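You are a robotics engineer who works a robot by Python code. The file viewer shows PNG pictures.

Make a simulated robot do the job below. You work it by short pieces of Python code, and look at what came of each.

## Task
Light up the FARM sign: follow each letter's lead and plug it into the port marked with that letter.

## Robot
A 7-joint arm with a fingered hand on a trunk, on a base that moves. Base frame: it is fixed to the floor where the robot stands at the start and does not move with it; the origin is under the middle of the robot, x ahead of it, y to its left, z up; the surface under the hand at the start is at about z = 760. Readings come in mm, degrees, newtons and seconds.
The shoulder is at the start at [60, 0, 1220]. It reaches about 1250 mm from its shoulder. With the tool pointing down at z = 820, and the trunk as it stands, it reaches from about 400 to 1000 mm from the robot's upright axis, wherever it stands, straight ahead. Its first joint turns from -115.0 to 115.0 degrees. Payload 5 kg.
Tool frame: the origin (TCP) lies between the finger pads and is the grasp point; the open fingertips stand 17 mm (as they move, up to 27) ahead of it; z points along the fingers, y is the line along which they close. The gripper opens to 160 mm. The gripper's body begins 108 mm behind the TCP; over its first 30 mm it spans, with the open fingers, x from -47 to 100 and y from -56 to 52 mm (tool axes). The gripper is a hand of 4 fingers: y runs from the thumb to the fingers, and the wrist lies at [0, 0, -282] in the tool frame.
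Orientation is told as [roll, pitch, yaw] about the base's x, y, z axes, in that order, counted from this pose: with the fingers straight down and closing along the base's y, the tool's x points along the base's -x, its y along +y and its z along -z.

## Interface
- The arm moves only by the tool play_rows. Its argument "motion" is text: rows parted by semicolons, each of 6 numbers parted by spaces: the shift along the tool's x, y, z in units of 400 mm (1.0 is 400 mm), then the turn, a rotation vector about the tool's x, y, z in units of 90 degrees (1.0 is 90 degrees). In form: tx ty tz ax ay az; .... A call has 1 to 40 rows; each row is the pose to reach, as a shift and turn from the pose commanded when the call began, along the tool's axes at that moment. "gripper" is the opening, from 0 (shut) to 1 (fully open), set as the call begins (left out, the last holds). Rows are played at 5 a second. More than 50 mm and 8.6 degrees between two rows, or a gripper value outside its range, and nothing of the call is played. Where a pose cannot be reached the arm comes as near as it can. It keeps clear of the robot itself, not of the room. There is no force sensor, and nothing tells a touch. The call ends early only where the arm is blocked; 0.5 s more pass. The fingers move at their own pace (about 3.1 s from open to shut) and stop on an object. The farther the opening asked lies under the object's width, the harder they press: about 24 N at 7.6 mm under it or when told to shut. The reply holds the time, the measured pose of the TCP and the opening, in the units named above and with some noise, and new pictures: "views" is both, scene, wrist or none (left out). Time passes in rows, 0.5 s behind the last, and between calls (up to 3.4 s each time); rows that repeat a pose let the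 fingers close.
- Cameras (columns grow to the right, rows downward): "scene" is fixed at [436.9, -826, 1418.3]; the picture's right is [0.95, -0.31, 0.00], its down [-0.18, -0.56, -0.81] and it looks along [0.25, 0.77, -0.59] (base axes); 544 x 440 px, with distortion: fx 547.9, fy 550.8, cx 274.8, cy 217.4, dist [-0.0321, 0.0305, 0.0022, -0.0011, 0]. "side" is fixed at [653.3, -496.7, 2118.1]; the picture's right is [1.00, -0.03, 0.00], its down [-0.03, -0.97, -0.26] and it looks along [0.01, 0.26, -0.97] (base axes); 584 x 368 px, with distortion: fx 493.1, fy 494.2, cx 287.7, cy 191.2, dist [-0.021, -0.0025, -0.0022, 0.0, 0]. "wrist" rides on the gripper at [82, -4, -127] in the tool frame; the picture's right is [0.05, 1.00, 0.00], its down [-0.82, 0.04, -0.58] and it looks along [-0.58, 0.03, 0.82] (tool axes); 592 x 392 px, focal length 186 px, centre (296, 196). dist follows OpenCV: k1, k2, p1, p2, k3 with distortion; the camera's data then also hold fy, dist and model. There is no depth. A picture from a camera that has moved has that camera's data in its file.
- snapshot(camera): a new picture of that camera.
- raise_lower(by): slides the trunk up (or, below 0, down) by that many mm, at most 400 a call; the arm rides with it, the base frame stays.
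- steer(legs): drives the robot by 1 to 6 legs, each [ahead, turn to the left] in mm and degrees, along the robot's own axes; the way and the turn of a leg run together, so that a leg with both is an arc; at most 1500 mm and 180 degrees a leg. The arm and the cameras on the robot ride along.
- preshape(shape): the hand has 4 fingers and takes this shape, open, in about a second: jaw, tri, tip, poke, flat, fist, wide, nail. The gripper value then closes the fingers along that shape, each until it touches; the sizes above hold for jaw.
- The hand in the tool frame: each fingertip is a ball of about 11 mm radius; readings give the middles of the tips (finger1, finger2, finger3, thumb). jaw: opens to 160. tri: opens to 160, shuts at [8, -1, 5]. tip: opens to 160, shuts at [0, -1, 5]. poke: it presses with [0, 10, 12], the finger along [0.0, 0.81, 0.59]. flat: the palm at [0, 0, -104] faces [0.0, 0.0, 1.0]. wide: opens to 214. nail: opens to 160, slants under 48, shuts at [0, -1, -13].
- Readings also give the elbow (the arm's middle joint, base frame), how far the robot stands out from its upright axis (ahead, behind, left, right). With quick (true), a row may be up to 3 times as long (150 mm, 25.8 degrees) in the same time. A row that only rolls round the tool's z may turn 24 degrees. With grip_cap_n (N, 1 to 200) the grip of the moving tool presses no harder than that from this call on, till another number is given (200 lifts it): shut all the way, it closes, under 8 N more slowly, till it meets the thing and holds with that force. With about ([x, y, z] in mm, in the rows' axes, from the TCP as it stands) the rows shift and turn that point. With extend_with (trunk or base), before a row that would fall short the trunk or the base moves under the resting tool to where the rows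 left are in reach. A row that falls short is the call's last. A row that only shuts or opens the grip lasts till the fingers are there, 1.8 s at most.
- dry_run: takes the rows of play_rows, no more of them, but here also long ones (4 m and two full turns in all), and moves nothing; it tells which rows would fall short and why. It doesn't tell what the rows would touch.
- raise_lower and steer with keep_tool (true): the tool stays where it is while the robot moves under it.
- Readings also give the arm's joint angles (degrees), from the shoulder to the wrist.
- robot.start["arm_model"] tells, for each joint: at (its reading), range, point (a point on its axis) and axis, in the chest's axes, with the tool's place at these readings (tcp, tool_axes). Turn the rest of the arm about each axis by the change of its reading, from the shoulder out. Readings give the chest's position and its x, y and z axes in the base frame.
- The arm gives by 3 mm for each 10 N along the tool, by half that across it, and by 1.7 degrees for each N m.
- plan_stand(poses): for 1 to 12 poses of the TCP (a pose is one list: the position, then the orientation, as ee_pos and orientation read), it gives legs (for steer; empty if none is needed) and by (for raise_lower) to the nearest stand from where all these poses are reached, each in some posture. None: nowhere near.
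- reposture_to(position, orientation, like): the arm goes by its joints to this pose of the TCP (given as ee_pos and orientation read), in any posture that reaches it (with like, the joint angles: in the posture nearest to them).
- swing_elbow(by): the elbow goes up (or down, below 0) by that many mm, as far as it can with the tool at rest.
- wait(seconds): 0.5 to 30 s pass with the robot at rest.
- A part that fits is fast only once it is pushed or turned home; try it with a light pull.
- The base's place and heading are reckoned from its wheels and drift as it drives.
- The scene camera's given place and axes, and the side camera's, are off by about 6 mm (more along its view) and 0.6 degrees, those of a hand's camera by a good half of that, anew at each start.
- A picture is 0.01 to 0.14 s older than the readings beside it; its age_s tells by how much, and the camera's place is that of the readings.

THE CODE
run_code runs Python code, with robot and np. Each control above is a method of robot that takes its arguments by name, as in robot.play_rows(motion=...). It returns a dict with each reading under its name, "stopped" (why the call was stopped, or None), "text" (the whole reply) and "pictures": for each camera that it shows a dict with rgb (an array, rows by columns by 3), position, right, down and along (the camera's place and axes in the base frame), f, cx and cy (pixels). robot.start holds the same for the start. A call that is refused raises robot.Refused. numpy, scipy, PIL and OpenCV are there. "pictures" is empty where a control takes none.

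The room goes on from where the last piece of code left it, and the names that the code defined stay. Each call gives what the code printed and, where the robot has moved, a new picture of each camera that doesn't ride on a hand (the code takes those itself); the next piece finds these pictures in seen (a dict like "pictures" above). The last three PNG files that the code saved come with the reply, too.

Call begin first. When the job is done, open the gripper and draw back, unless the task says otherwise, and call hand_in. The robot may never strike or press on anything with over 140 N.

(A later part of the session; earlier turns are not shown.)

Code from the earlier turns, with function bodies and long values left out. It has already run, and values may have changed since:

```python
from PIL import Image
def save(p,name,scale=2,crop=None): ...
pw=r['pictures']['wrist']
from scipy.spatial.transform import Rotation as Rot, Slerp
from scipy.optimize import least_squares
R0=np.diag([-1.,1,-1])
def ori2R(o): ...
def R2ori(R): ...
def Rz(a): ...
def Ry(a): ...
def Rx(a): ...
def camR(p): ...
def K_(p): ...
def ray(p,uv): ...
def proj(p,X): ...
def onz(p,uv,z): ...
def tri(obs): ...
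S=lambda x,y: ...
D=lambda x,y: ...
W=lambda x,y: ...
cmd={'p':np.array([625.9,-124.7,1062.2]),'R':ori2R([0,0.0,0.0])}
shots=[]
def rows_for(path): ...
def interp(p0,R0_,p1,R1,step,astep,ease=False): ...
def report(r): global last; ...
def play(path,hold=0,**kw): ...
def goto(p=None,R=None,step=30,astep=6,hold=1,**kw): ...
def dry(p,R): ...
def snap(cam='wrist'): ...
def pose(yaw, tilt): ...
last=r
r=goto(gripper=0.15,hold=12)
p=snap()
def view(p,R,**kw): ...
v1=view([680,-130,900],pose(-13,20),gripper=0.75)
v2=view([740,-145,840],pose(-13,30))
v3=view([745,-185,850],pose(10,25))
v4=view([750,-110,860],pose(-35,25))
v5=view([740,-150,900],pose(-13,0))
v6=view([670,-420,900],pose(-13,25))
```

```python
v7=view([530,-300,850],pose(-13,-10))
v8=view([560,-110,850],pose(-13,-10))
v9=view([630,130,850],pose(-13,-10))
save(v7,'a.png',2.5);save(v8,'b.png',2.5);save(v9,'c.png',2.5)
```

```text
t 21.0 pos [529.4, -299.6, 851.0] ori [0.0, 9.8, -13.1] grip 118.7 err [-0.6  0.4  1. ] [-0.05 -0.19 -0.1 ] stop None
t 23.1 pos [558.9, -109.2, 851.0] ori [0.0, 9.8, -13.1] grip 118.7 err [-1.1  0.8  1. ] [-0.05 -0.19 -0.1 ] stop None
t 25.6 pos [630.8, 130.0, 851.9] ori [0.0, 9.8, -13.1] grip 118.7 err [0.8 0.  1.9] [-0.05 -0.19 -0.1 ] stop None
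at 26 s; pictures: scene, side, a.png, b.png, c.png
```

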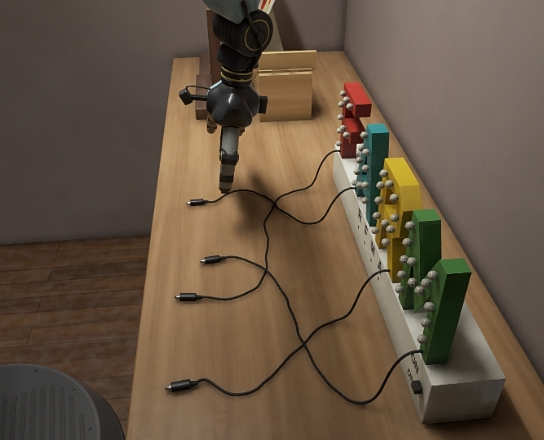

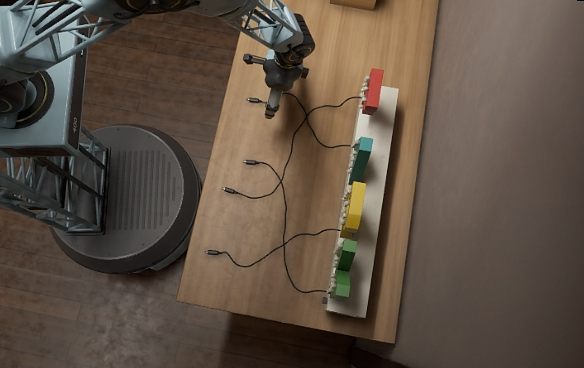

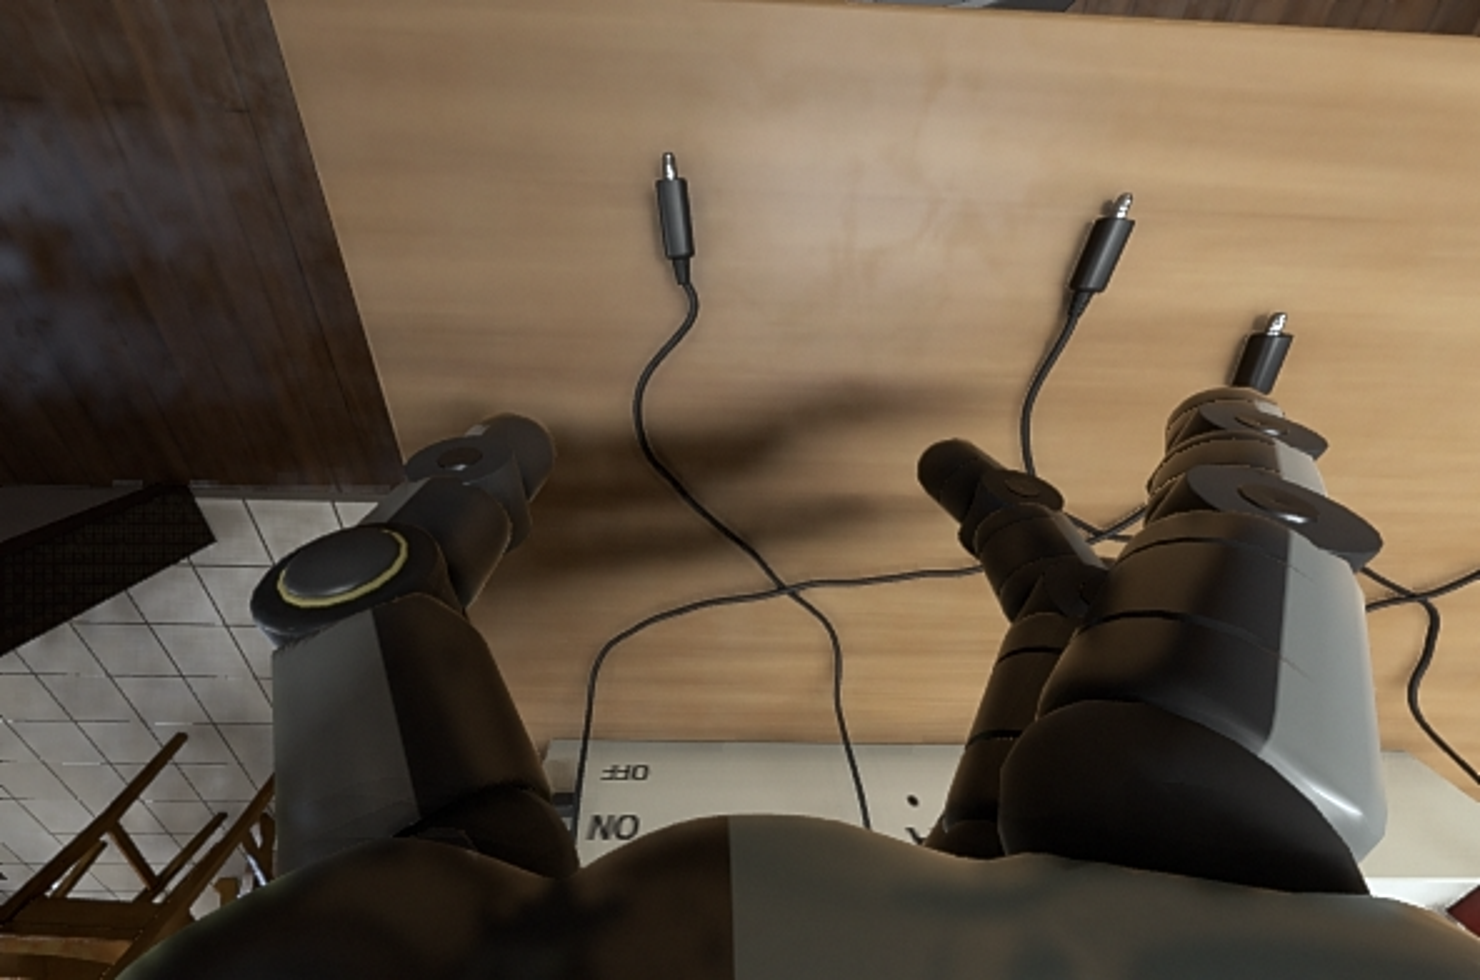

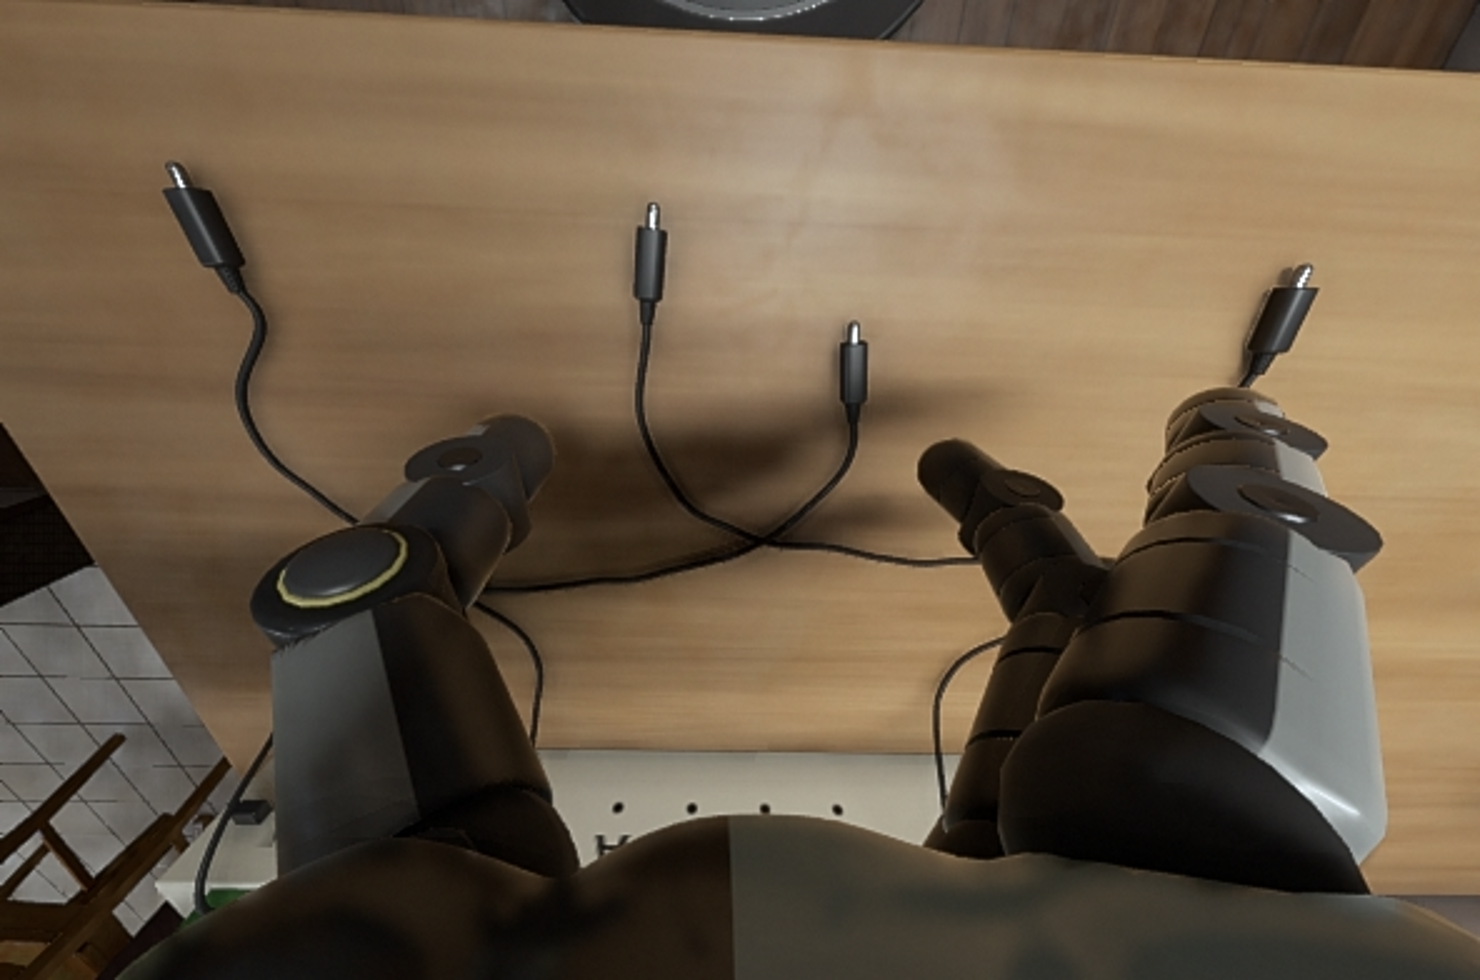

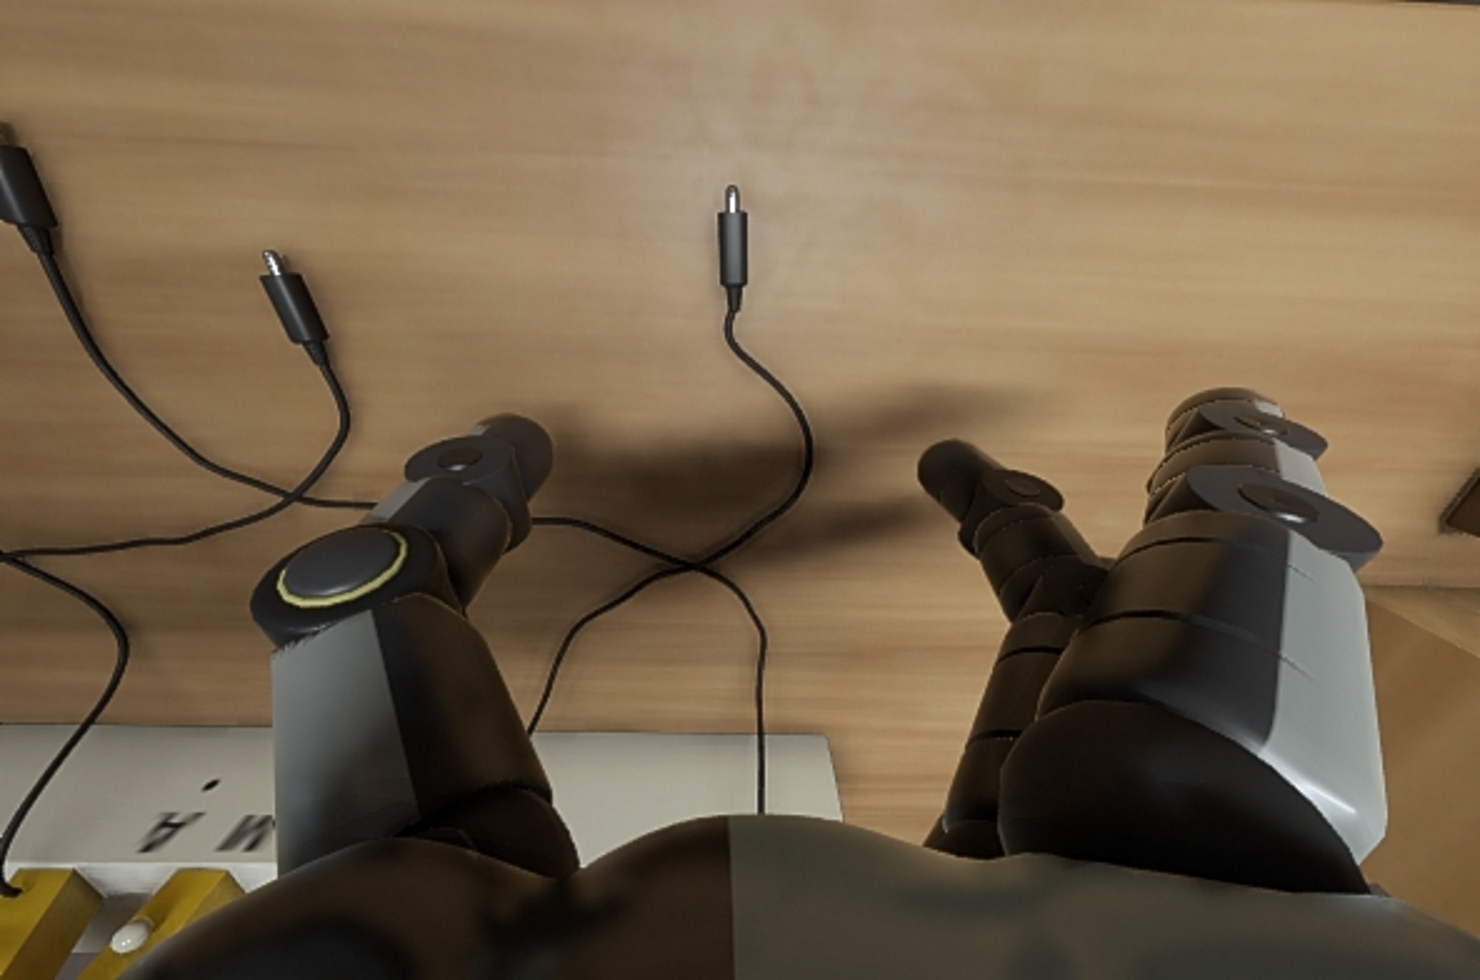

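```python
def gray(p): return np.asarray(p['rgb']).astype(float).mean(2)
def blob(p,uv,r=5):
    g=(gray(p)/255)**1.0; u,v=uv
    for it in range(3):
        x0,y0=int(round(u)),int(round(v))
        ys,xs=np.mgrid[y0-r:y0+r+1,x0-r:x0+r+1]; w=g[y0-r:y0+r+1,x0-r:x0+r+1]
        d=np.hypot(xs-u,ys-v)
        bg=np.median(w[(d>r-1.2)&(d<r+.5)])
        a=np.clip(bg*0.88-w,0,None)*(d<r-.3)
        u,v=(a*xs).sum()/a.sum(),(a*ys).sum()/a.sum()
    return np.array([u,v])
W2=lambda x,y:(x/2-.25,y/2-.25)
views={'0':pw,'1':v1,'2':v2,'3':v3,'4':v4,'5':v5,'6':v6,'7':v7,'8':v8,'9':v9}
obs=[]
pp={'1':[W(834,483),W(765,481),W(695,478),W(624,475)],'2':[W(877,477),W(782,474),W(687,470),W(591,466)],
'3':[W2(697,396),W2(638,381),W2(570,363),W2(491,342)],'4':[W2(688,347),W2(613,361),W2(546,373),W2(487,384)],
'8':[W(838,809),W(765,808),W(692,808),W(618,807)],'7':[None,None,None,W(912,800)],'9':[None,None,None,W(210,785)],'6':[None,None,None,W(1089,423)]}
for k,l in pp.items():
    for n,uv in zip('RFMA',l):
        if uv is not None: obs.append((k,'port'+n,blob(views[k],uv,4 if k in '8' else 5),0.15))
for n,uv in zip('RFMA',[W(760,500),W(715,490),W(668,480),W(620,470)]): obs.append(('0','port'+n,blob(pw,uv,3),0.25))
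P0={n:tri([(views[k],uv) for k,m,uv,s in obs if m=='port'+n]) for n in 'RFMA'}
for n in P0: print(n,P0[n])
for n in 'RFMA':
    uv=proj(v5,P0[n][0])[0]; print(uv,blob(v5,uv,4)); obs.append(('5','port'+n,blob(v5,uv,4),0.15))
def montage(items,name,sc=8,half=28):
    ims=[]
    for p,uv in items:
        x,y=int(uv[0]),int(uv[1])
        im=Image.fromarray(np.asarray(p['rgb']).astype(np.uint8)).crop((x-half,y-half,x+half,y+half)).resize((2*half*sc,2*half*sc),Image.BICUBIC)
        ims.append(np.array(im)); print('origin',x-half,y-half)
    while len(ims)%3 and len(ims)>3: ims.append(ims[0]*0)
    Image.fromarray(np.vstack([np.hstack(ims[i:i+3]) for i in range(0,len(ims),3)])).save(name)
montage([(v7,W(675,215)),(v7,W(1100,255)),(v8,W(205,225)),(v8,W(650,260)),(v8,W(853,370)),(v8,W(1280,320)),(v9,W(732,245)),(v9,W(295,305)),(v2,W(735,480))],'a.png',sc=7,half=32)
save(v5,'b.png',2)
```

```text
R (array([831.49, -92.18, 802.16]), [array([0.2, 0.2]), array([-0. , -0.2]), array([-0.2, -0.3]), array([-1.7,  1.1]), array([ 0.5, -1. ]), array([0.4, 0.3])])
F (array([ 821.03, -139.58,  802.76]), [array([0.3, 0.4]), array([0.1, 0.2]), array([-0.2, -0.1]), array([-1.4,  1.4]), array([ 0.4, -2.3]), array([0.3, 0.4])])
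M (array([ 811.12, -187.08,  802.17]), [array([0.3, 0.2]), array([ 0.2, -0.2]), array([-0.3, -0.6]), array([-1. ,  1.1]), array([ 0.3, -1.1]), array([0.3, 0.3])])
A (array([ 799.74, -234.33,  803.5 ]), [array([0.1, 0.5]), array([0. , 0.5]), array([-0.4, -0.3]), array([-1.4,  1.6]), array([ 0. , -0.8]), array([-0. , -0.6]), array([ 2.3, -1.3]), array([0.5, 0.1]), array([0.1, 0.2])])
[344.61 195.62] [344.76 196.16]
[312.28 194.72] [312.39 195.18]
[279.65 193.66] [279.74 194.19]
[246.49 192.5 ] [246.83 193.18]
origin 237 53
origin 407 69
origin 49 57
origin 227 71
origin 308 115
origin 479 95
origin 260 65
origin 85 89
origin 261 159
at 26 s; pictures: a.png, b.png
```

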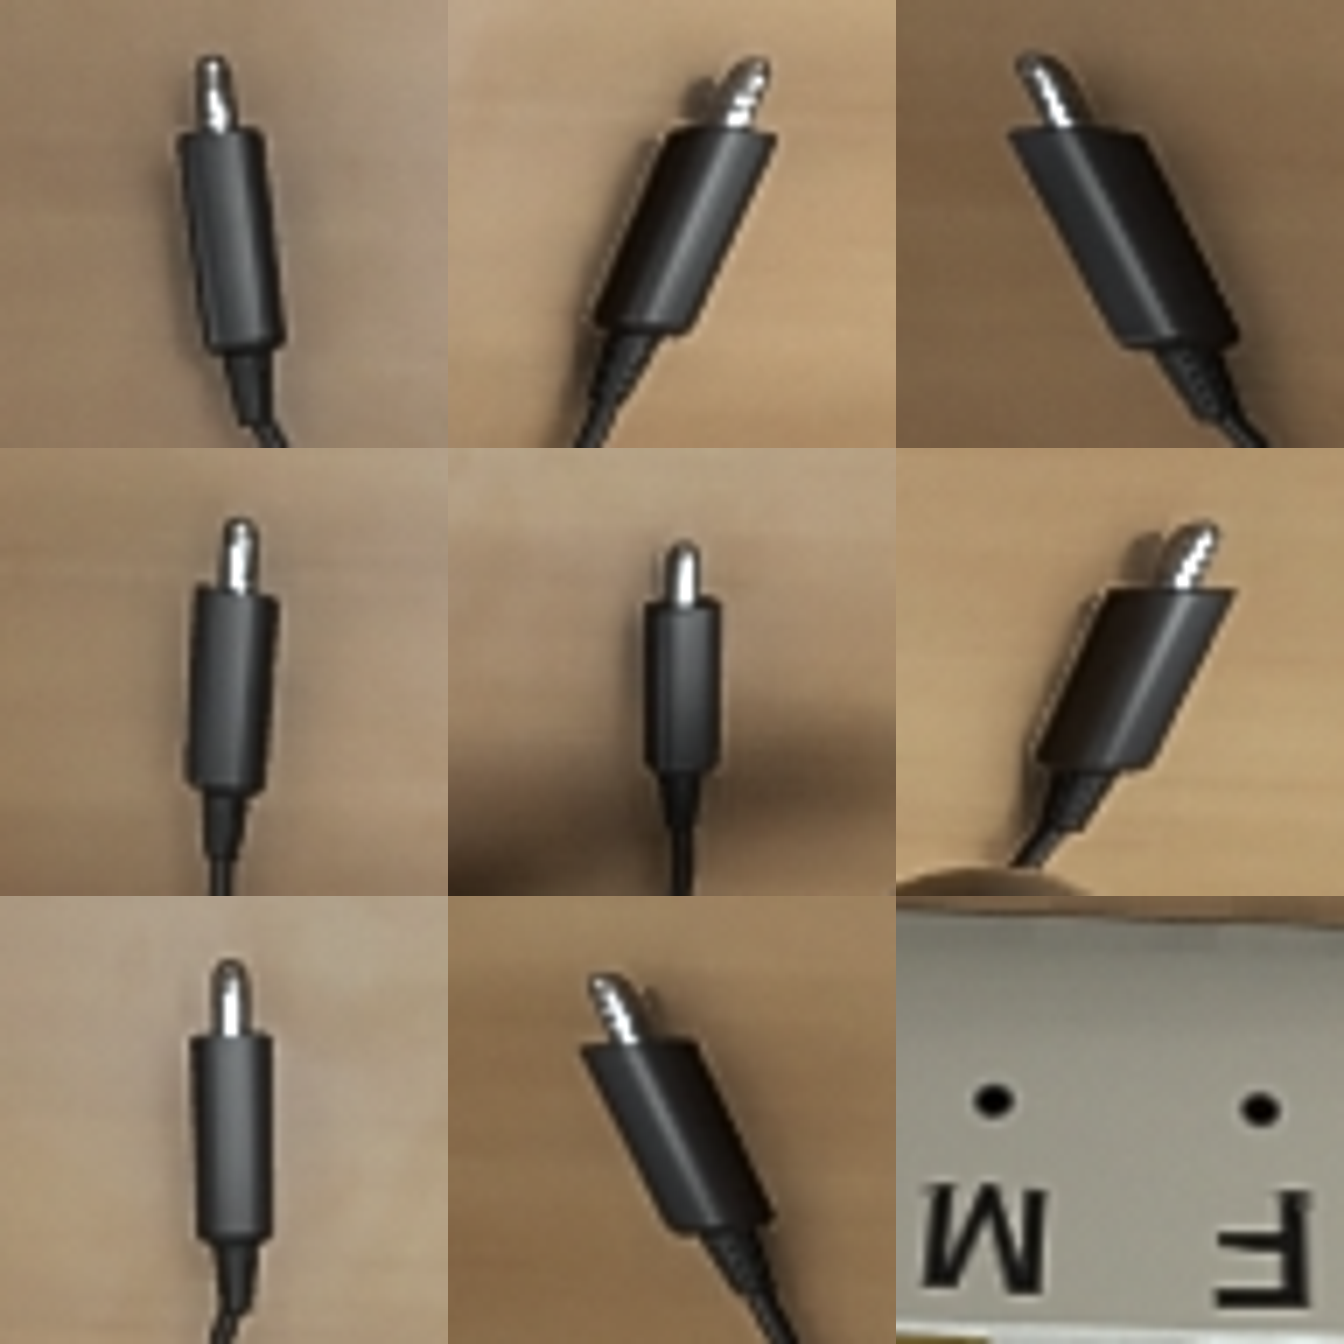

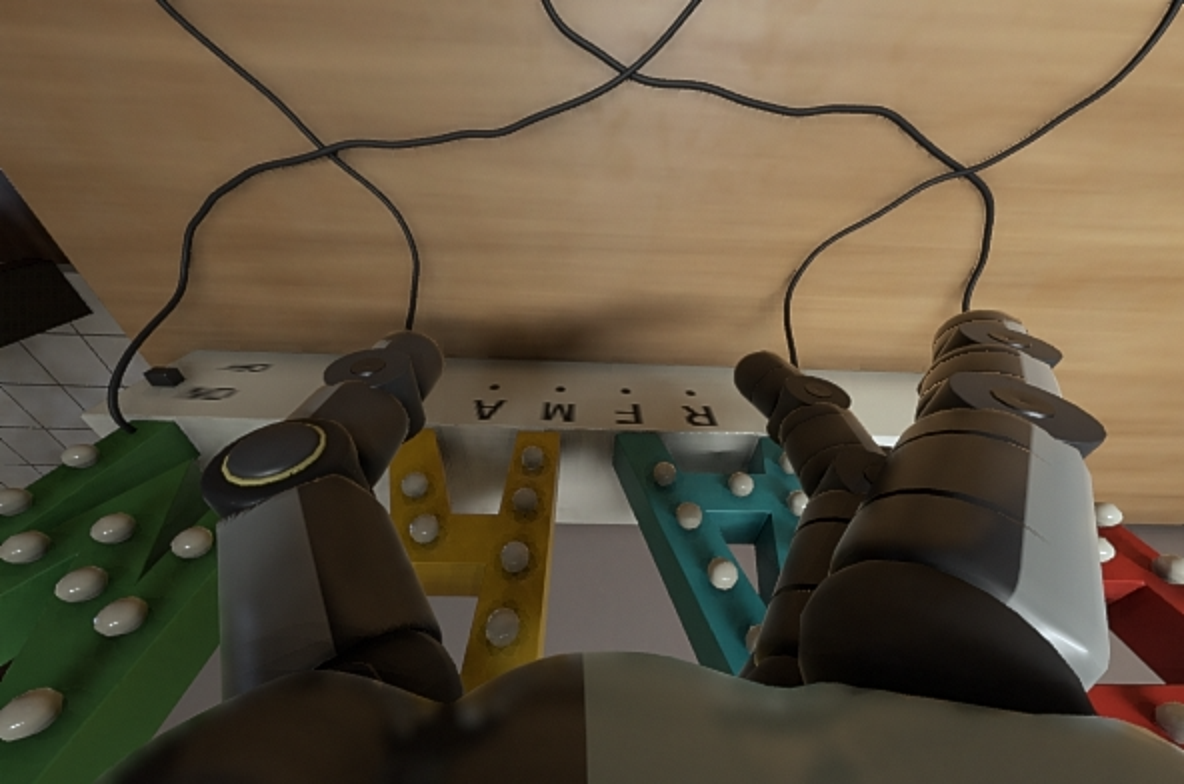

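```python
def M7(o,c,r,xy): return np.array([o[0]+(xy[0]-448*c)/7-.5,o[1]+(xy[1]-448*r)/7-.5])
T=[('7','R',(237,53),0,0,(212,55),(220,131),(247,348)),('7','F',(407,69),1,0,(758,57),(726,131),(644,328)),('8','R',(49,57),2,0,(1026,52),(1076,134),(1181,341)),
('8','F',(227,71),0,1,(241,518),(237,592),(225,787)),('8','M',(308,115),1,1,(684,541),(683,607),(682,765)),('8','A',(479,95),2,1,(1211,522),(1171,591),(1094,766)),
('9','A',(260,65),0,2,(229,960),(231,1037),(234,1238)),('9','M',(85,89),1,2,(598,973),(638,1044),(722,1226))]
for k,n,o,c,r_,t,f,b in T:
    for nm,xy in (('tip',t),('front',f),('rear',b)): obs.append((k,nm+n,M7(o,c,r_,xy),0.4))
# sign corners
obs+= [('6','cb',np.array(W(683,356)),.6),('2','cb',np.array(W(133,383)),.6),('1','cb',np.array(W(288,419)),.6),('7','cb',np.array(W(552,740)),.6),
('6','ct',np.array(W(670,464)),.6),('1','ct',np.array(W(216,519)),.6),('8','ct',np.array(W(155,886)),.6),('5','ct',np.array(W2(81,412)),.6),('0','ct',np.array(W(310,434)),.6)]
CAL=np.zeros(7)
def corr(p,c=None,d=None):
    c=CAL if c is None else c
    q=dict(p); Rc=camR(p); pos=np.array(p['position'],float)+Rc@c[:3]
    Rc=Rc@Rot.from_rotvec(c[3:6],degrees=True).as_matrix()
    if d is not None: pos=pos+d[:3]; Rc=Rot.from_rotvec(d[3:6],degrees=True).as_matrix()@Rc
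    q.update(position=pos,right=Rc[:,0],down=Rc[:,1],along=Rc[:,2],f=p['f']*(1+c[6]/100)); return q
def fproj(p,X):
    c=(np.atleast_2d(X)-p['position'])@np.array([p['right'],p['down'],p['along']]).T
    return np.c_[p['cx']+p['f']*c[:,0]/c[:,2],p['cy']+p['f']*c[:,1]/c[:,2]]
def BA(verbose=True):
    global CAL,PT,DV
    names=sorted({o[1] for o in obs}); ks=sorted({o[0] for o in obs})
    names=[n for n in names if sum(o[1]==n for o in obs)>1]
    ob=[o for o in obs if o[1] in names]
    X0=np.array([tri([(views[k],uv) for k,m,uv,s in ob if m==n])[0] for n in names])
    def res(x):
        c=x[:7]; d=x[7:7+6*len(ks)].reshape(-1,6); X=x[7+6*len(ks):].reshape(-1,3)
        cams={k:corr(views[k],c,d[i]) for i,k in enumerate(ks)}
        r=[(fproj(cams[k],X[names.index(n)])[0]-uv)/s for k,n,uv,s in ob]
        return np.r_[np.ravel(r),c[:3]/3,c[3:6]/.4,c[6]/.3,np.ravel(d[:,:3])/.5,np.ravel(d[:,3:])/.1]
    s=least_squares(res,np.r_[np.zeros(7+6*len(ks)),X0.ravel()],loss='soft_l1',f_scale=2)
    CAL=s.x[:7]; DV=dict(zip(ks,s.x[7:7+6*len(ks)].reshape(-1,6))); PT=dict(zip(names,s.x[7+6*len(ks):].reshape(-1,3)))
    sd=np.sqrt(np.diag(np.linalg.inv(s.jac.T@s.jac)))
    print('cal',CAL,'sd',sd[:7],'rms',np.sqrt(np.mean(s.fun[:2*len(ob)]**2)))
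    if verbose:
        for i,n in enumerate(names): print(n,PT[n],sd[7+6*len(ks)+3*i:][:3])
        for k in ks: print(k,DV[k])
BA()
for k,p in views.items():
    if 'ee' in p: print(k,p['eR'].T@(p['position']-p['ee']))
r=robot.preshape(shape='tip'); print(r['fingertips'])
goto([630,130,900],pose(-13,0))
r=goto(gripper=0.085,hold=14); print(r['text'])
vt=snap(); save(vt,'a.png',2.5); save(snap('scene'),'b.png',6,(170,40,310,200))
```

```text
cal [ 1.66 -0.32  3.67 -0.26  0.24 -0.13  0.07] sd [1.46 1.03 1.13 0.15 0.1  0.09 0.27] rms 0.8529256605106912
cb [ 751.46 -472.93  762.66] [1.43 1.8  1.58]
ct [ 752.05 -472.22  845.13] [1.41 1.75 1.29]
frontA [554.03 142.69 766.23] [1.25 1.55 1.57]
frontF [ 483.04 -130.65  765.8 ] [1.22 1.48 1.5 ]
frontM [543.78 -51.31 766.  ] [1.19 1.48 1.36]
frontR [ 437.94 -309.51  765.31] [1.31 1.54 1.6 ]
portA [ 803.39 -231.52  801.99] [1.06 1.37 1.12]
portF [ 823.23 -137.2   802.25] [1.01 1.4  1.17]
portM [ 813.32 -184.32  802.11] [1.02 1.41 1.15]
portR [833.28 -90.12 802.06] [1.03 1.36 1.21]
rearA [580.4  138.37 766.9 ] [1.24 1.54 1.54]
rearF [ 508.69 -139.19  766.43] [1.21 1.47 1.47]
rearM [570.22 -53.4  766.34] [1.18 1.48 1.34]
rearR [ 465.01 -311.87  765.78] [1.27 1.53 1.56]
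tipA [544.64 144.16 767.49] [1.26 1.55 1.58]
tipF [ 474.09 -127.71  765.84] [1.23 1.49 1.51]
tipM [533.85 -50.66 766.66] [1.2  1.48 1.37]
tipR [ 429.06 -308.25  767.17] [1.31 1.53 1.61]
0 [ 0.09 -0.14  0.15 -0.04 -0.06 -0.05]
1 [ 0.15  0.11 -0.06  0.06 -0.03 -0.  ]
2 [ 0.13  0.3  -0.27  0.02  0.03  0.03]
3 [-0.03 -0.52 -0.07 -0.    0.   -0.1 ]
4 [-0.07 -0.67  0.25 -0.09 -0.02 -0.06]
5 [-0.21 -0.05 -0.04 -0.02  0.05  0.05]
6 [-0.08  0.37  0.26  0.02 -0.01  0.11]
7 [ 0.33 -0.02 -0.21  0.01 -0.02 -0.02]
8 [-0.2   0.15  0.08 -0.01  0.02 -0.01]
9 [-0.09  0.37 -0.08  0.08  0.03  0.08]
1 [  81.6    -4.08 -128.11]
2 [  80.67   -5.26 -128.03]
3 [  80.8    -3.74 -128.1 ]
4 [  82.34   -1.72 -127.77]
5 [  81.14   -3.8  -128.26]
6 [  80.91   -4.68 -127.78]
7 [  81.97   -5.   -127.91]
8 [  80.72   -4.93 -127.83]
9 [  81.78   -4.81 -126.53]
[[29.4, 124.4, -15.3], [-0.5, 89.6, 5.5], [-30.0, 124.5, -14.7], [0.1, -91.2, 5.1]]
t 27.6 pos [630.5, 131.3, 902.5] ori [0.3, 0.0, -13.0] grip 160.0 err [0.5 1.3 2.5] [ 0.29 -0.07 -0.  ] stop None
t 33.4 pos [630.5, 131.3, 902.2] ori [0.2, 0.0, -13.0] grip 14.3 err [0.5 1.3 2.2] [ 0.19 -0.04  0.  ] stop None
clock: 33.4
ee_pos: [630.5, 131.3, 902.2]
orientation: [0.2, 0.0, -13.0]
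grip_width: 14.3
shape: tip
fingertips: [[30.1, 122.3, -11.3], [-0.6, 17.0, 6.0], [-30.0, 122.3, -11.6], [-0.4, -20.5, 3.8]]
joint angles: [-3.1, 39.7, 11.9, 115.6, -16.8, 26.2, -49.5]
elbow: [407.9, 24.9, 1575.2]
joints allow a turn about the tool's z of: [290.0, -160.0]
trunk travel left (down, up): [-575.0, 415.0]
robot x, y, heading: [-3.6, 0.4, -0.0]
stands out: [701.0, 310.0, 350.0, 350.0]
chest position: [0.0, 0.6, 1219.2]
chest axes: [[1.0, 0.0, -0.0001], [0.0, 1.0, -0.0001], [0.0001, 0.0001, 1.0]]
at 33 s; pictures: scene, side, a.png, b.png
```

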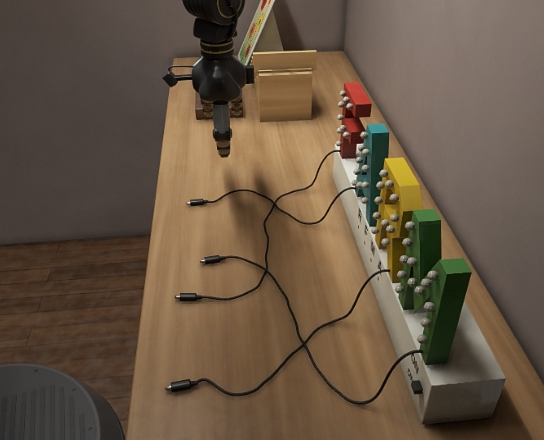

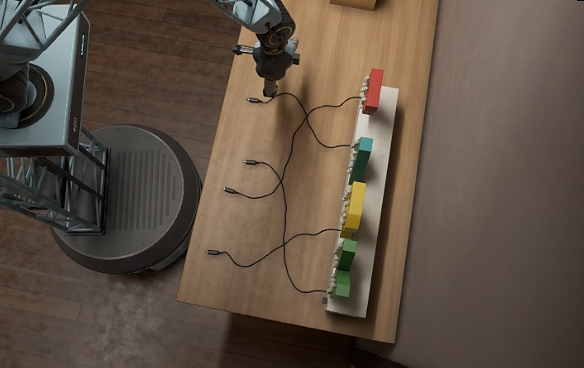

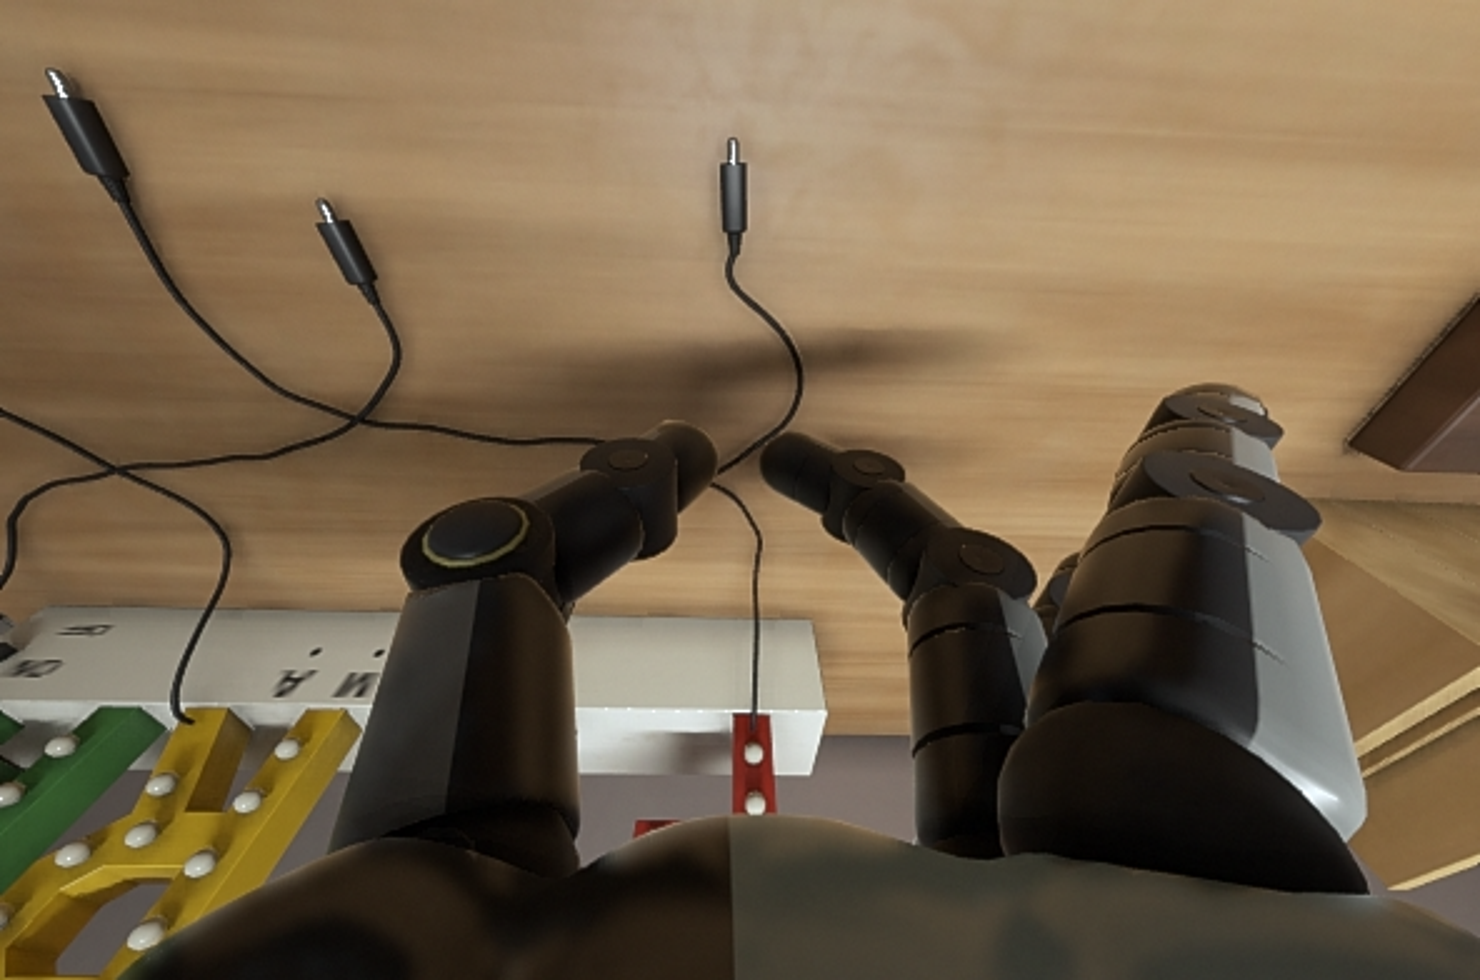

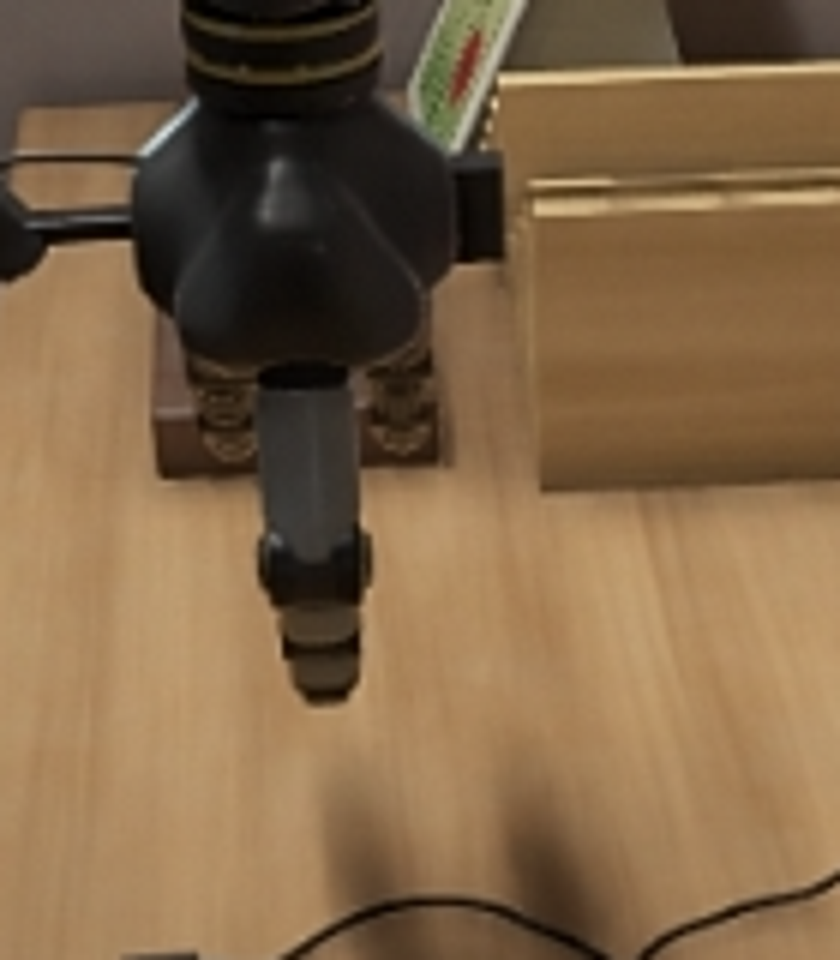

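```python
save(vt,'c.png',10,(240,150,370,225))
PIN=np.array([-0.5,-1.2,4.9])
def hand(h,th=38,roll=3.5,psi=4): return Rz(h)@Rx(roll)@Rz(psi)@Ry(-th)@R0
def tcp_for(pinch,R): return np.array(pinch)-R@PIN
def plugpose(n):
    f,b=PT['front'+n],PT['rear'+n]; d=(PT['tip'+n]-b); h=np.degrees(np.arctan2(d[1],d[0])); h=h-360 if h>0 else h
    return f,h
f,h=plugpose('A'); print(f,h)
a=np.array([np.cos(np.radians(h)),np.sin(np.radians(h)),0])
pin=f-19*a; pin[2]=860
path=[];p0,Rr=cmd['p'],cmd['R']
way=[(np.array([600,100,900.]),pose(-100,0)),(np.array([590,120,900.]),pose(-185,0)),(tcp_for(pin,hand(h)),hand(h)),(tcp_for(pin-[0,0,88],hand(h)),hand(h))]
for p1,R1 in way:
    path+=interp(p0,Rr,p1,R1,100,25); p0,Rr=p1,R1
print(robot.dry_run(motion=rows_for(path))['text'])
```

```text
[554.03 142.69 766.23] -189.19206334101676
every row is in reach
fingertips at the last pose, as now bent (base frame): [[596.0, 14.0, 775.0], [571.0, 122.0, 773.0], [549.0, 20.0, 812.0], [576.0, 158.0, 772.0]]
at 33 s; pictures: scene, side, c.png
```

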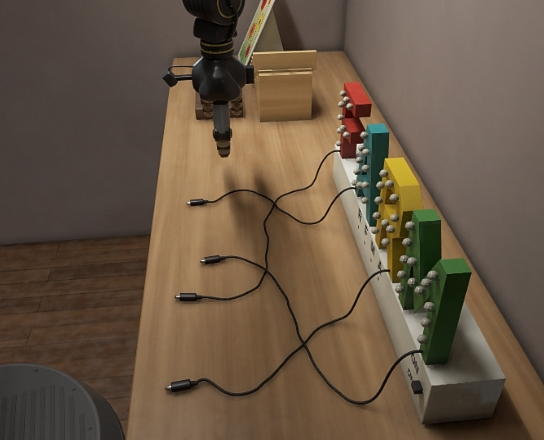

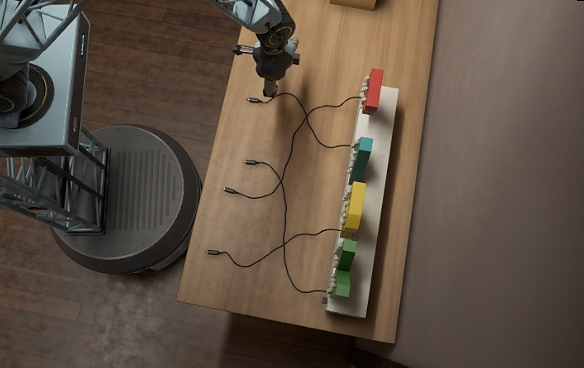

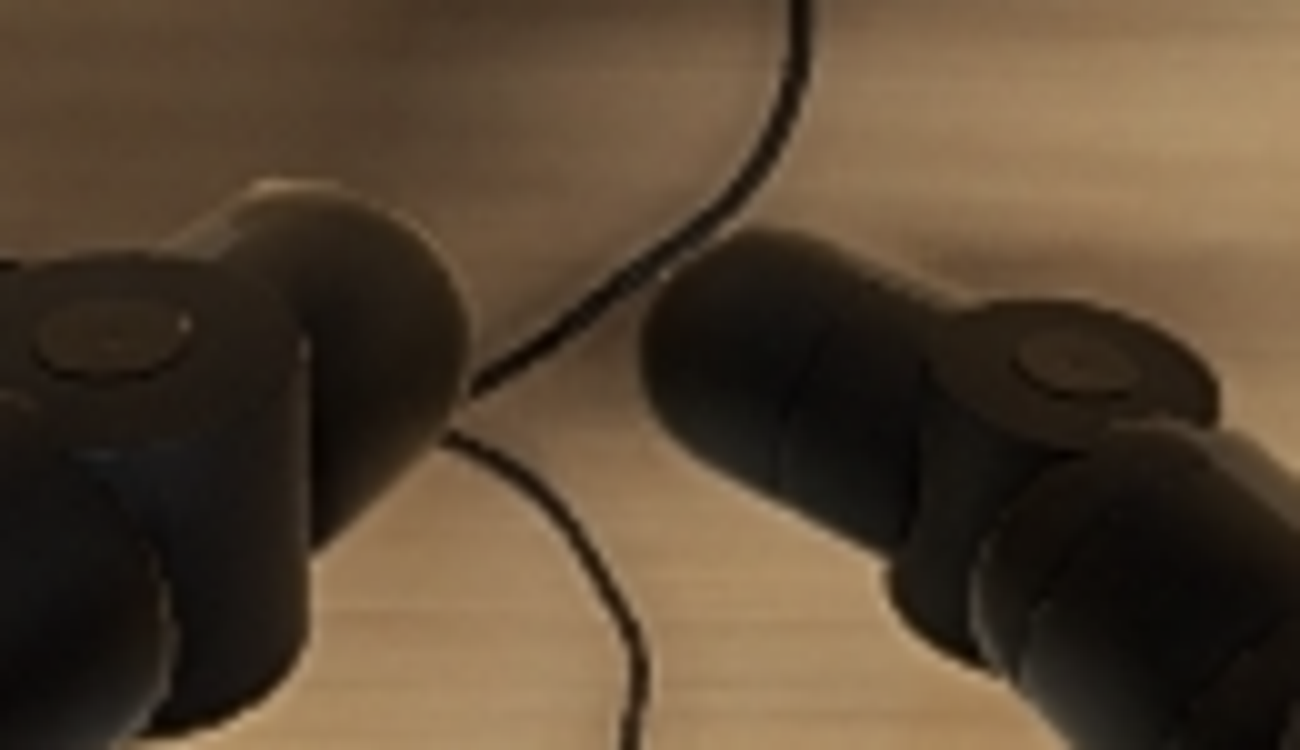

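```python
va=view([590,100,880],pose(-100,0),astep=8,gripper=0.3)
vb=view([530,140,860],pose(-185,0),astep=8)
vc=view(tcp_for([f[0]+19,f[1]-3,850],hand(h)),hand(h)); print(last['text'])
for v,nm in ((va,'a'),(vb,'b'),(vc,'c')): save(v,nm+'.png',2)
for v in (va,vb,vc):
    print([ (n,fproj(corr(v),PT[n])[0]) for n in ('tipA','frontA','rearA','tipM','frontM','rearM')])
```

```text
t 36.3 pos [590.4, 100.2, 880.9] ori [0.1, 0.2, -99.9] grip 47.0 err [0.4 0.2 0.9] [ 0.18 -0.13  0.1 ] stop None
t 39.2 pos [530.7, 139.3, 860.5] ori [-0.1, 0.1, 175.0] grip 47.0 err [ 0.7 -0.7  0.5] [ 0.09 -0.11  0.  ] stop None
t 41.6 pos [576.0, 138.8, 855.0] ori [4.5, -38.2, 172.1] grip 46.8 err [-0.36  0.39  1.39] [-0.04  0.05  0.07] stop None
clock: 41.6
ee_pos: [576.0, 138.8, 855.0]
orientation: [4.5, -38.2, 172.1]
grip_width: 46.8
shape: tip
fingertips: [[29.3, 122.0, -13.7], [0.1, 34.1, 7.5], [-29.9, 122.2, -13.1], [0.2, -37.1, 4.1]]
joint angles: [-31.9, 61.7, -29.5, 93.8, 31.8, 74.1, 82.2]
elbow: [462.0, 222.7, 1423.2]
joints allow a turn about the tool's z of: [110.0, -330.0]
trunk travel left (down, up): [-575.0, 415.0]
robot x, y, heading: [-3.6, 0.4, -0.0]
stands out: [813.0, 310.0, 350.0, 350.0]
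chest position: [0.2, 0.7, 1219.0]
chest axes: [[1.0, 0.0, -0.0002], [0.0, 1.0, -0.0002], [0.0002, 0.0002, 1.0]]
[('tipA', array([249.34, 107.4 ])), ('frontA', array([257.68, 107.52])), ('rearA', array([280.39, 108.72])), ('tipM', array([272.16, 226.68])), ('frontM', array([277.75, 226.19])), ('rearM', array([292.63, 225.88]))]
[('tipA', array([290.83, 132.77])), ('frontA', array([291.77, 124.09])), ('rearA', array([294.82,  98.27])), ('tipM', array([455.22, 137.11])), ('frontM', array([459.39, 128.36])), ('rearM', array([473.37, 103.21]))]
[('tipA', array([287.96, 120.6 ])), ('frontA', array([288.58, 113.54])), ('rearA', array([290.99,  93.58])), ('tipM', array([463.21, 117.14])), ('frontM', array([471.31, 110.24])), ('rearM', array([498.29,  89.98]))]
at 42 s; pictures: scene, side, a.png, b.png, c.png
```

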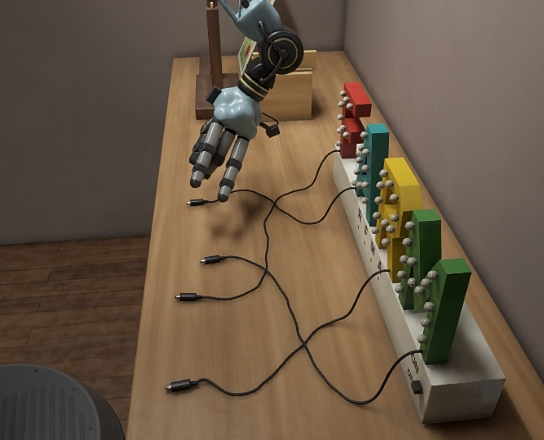

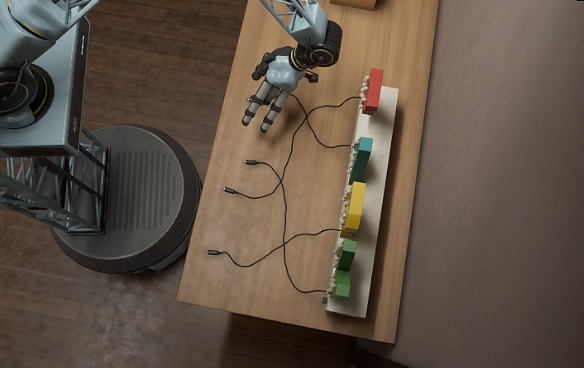

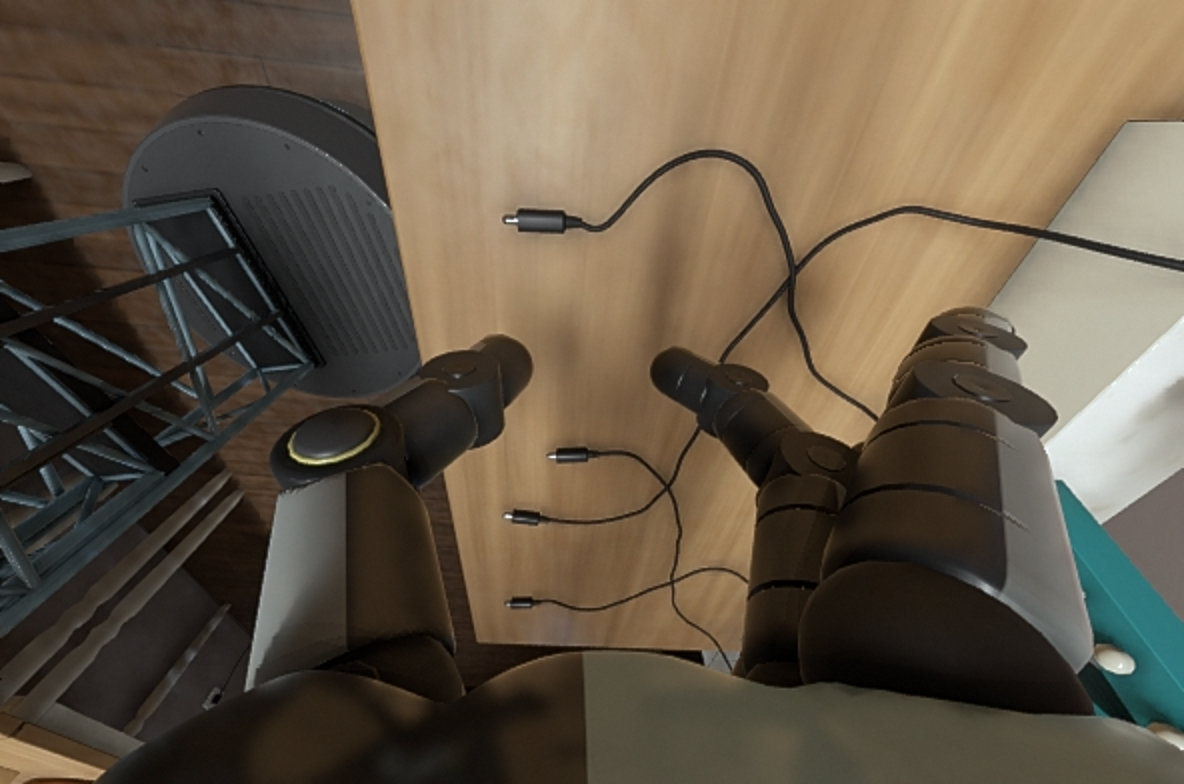

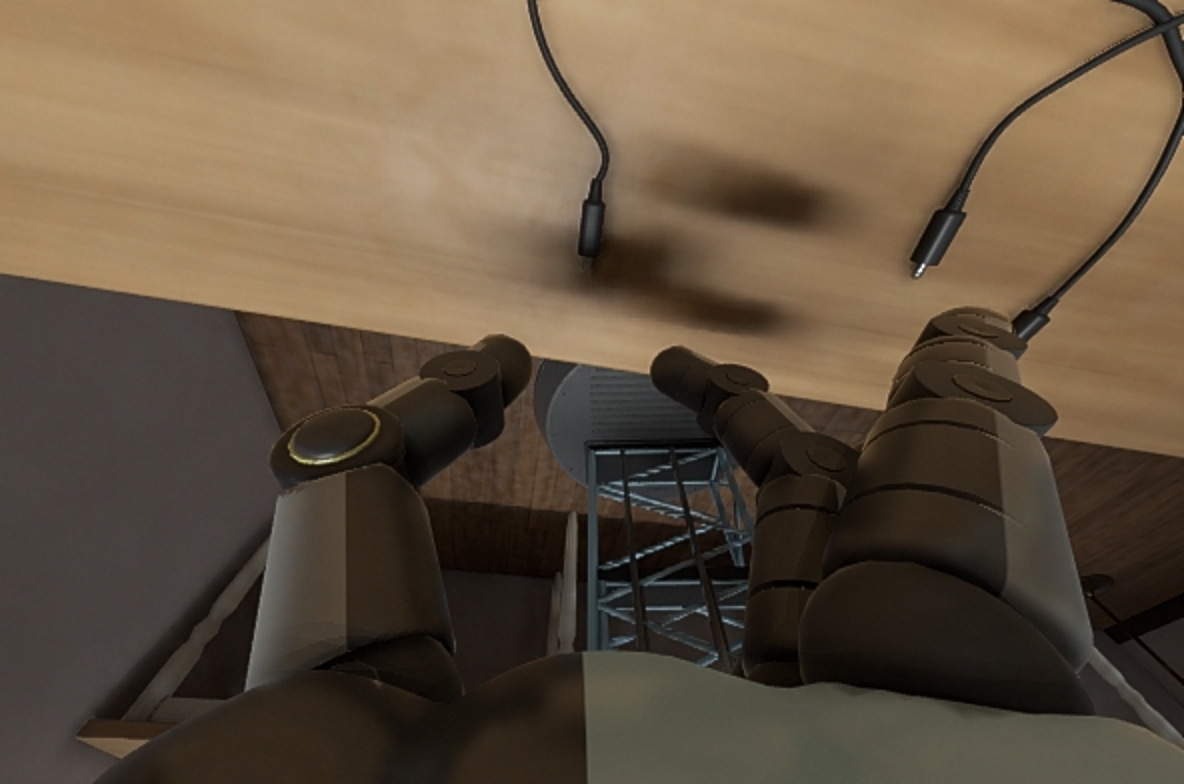

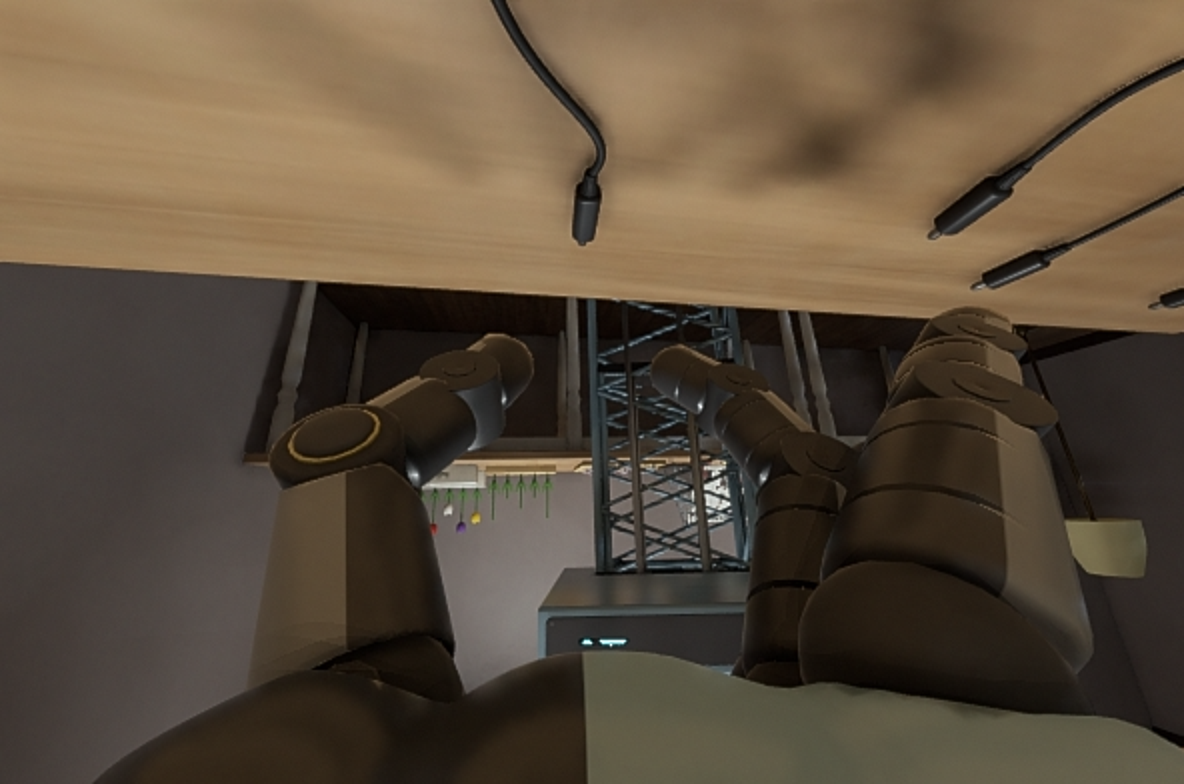

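```python
montage([(va,(272,110)),(va,(287,227)),(va,(264,258)),(vb,(296,112)),(vb,(468,120)),(vc,(293,104)),(vc,(488,102)),(vc,(508,134)),(va,(262,301))],'a.png',sc=7,half=32)
```

```text
origin 240 78
origin 255 195
origin 232 226
origin 264 80
origin 436 88
origin 261 72
origin 456 70
origin 476 102
origin 230 269
at 42 s; pictures: a.png
```

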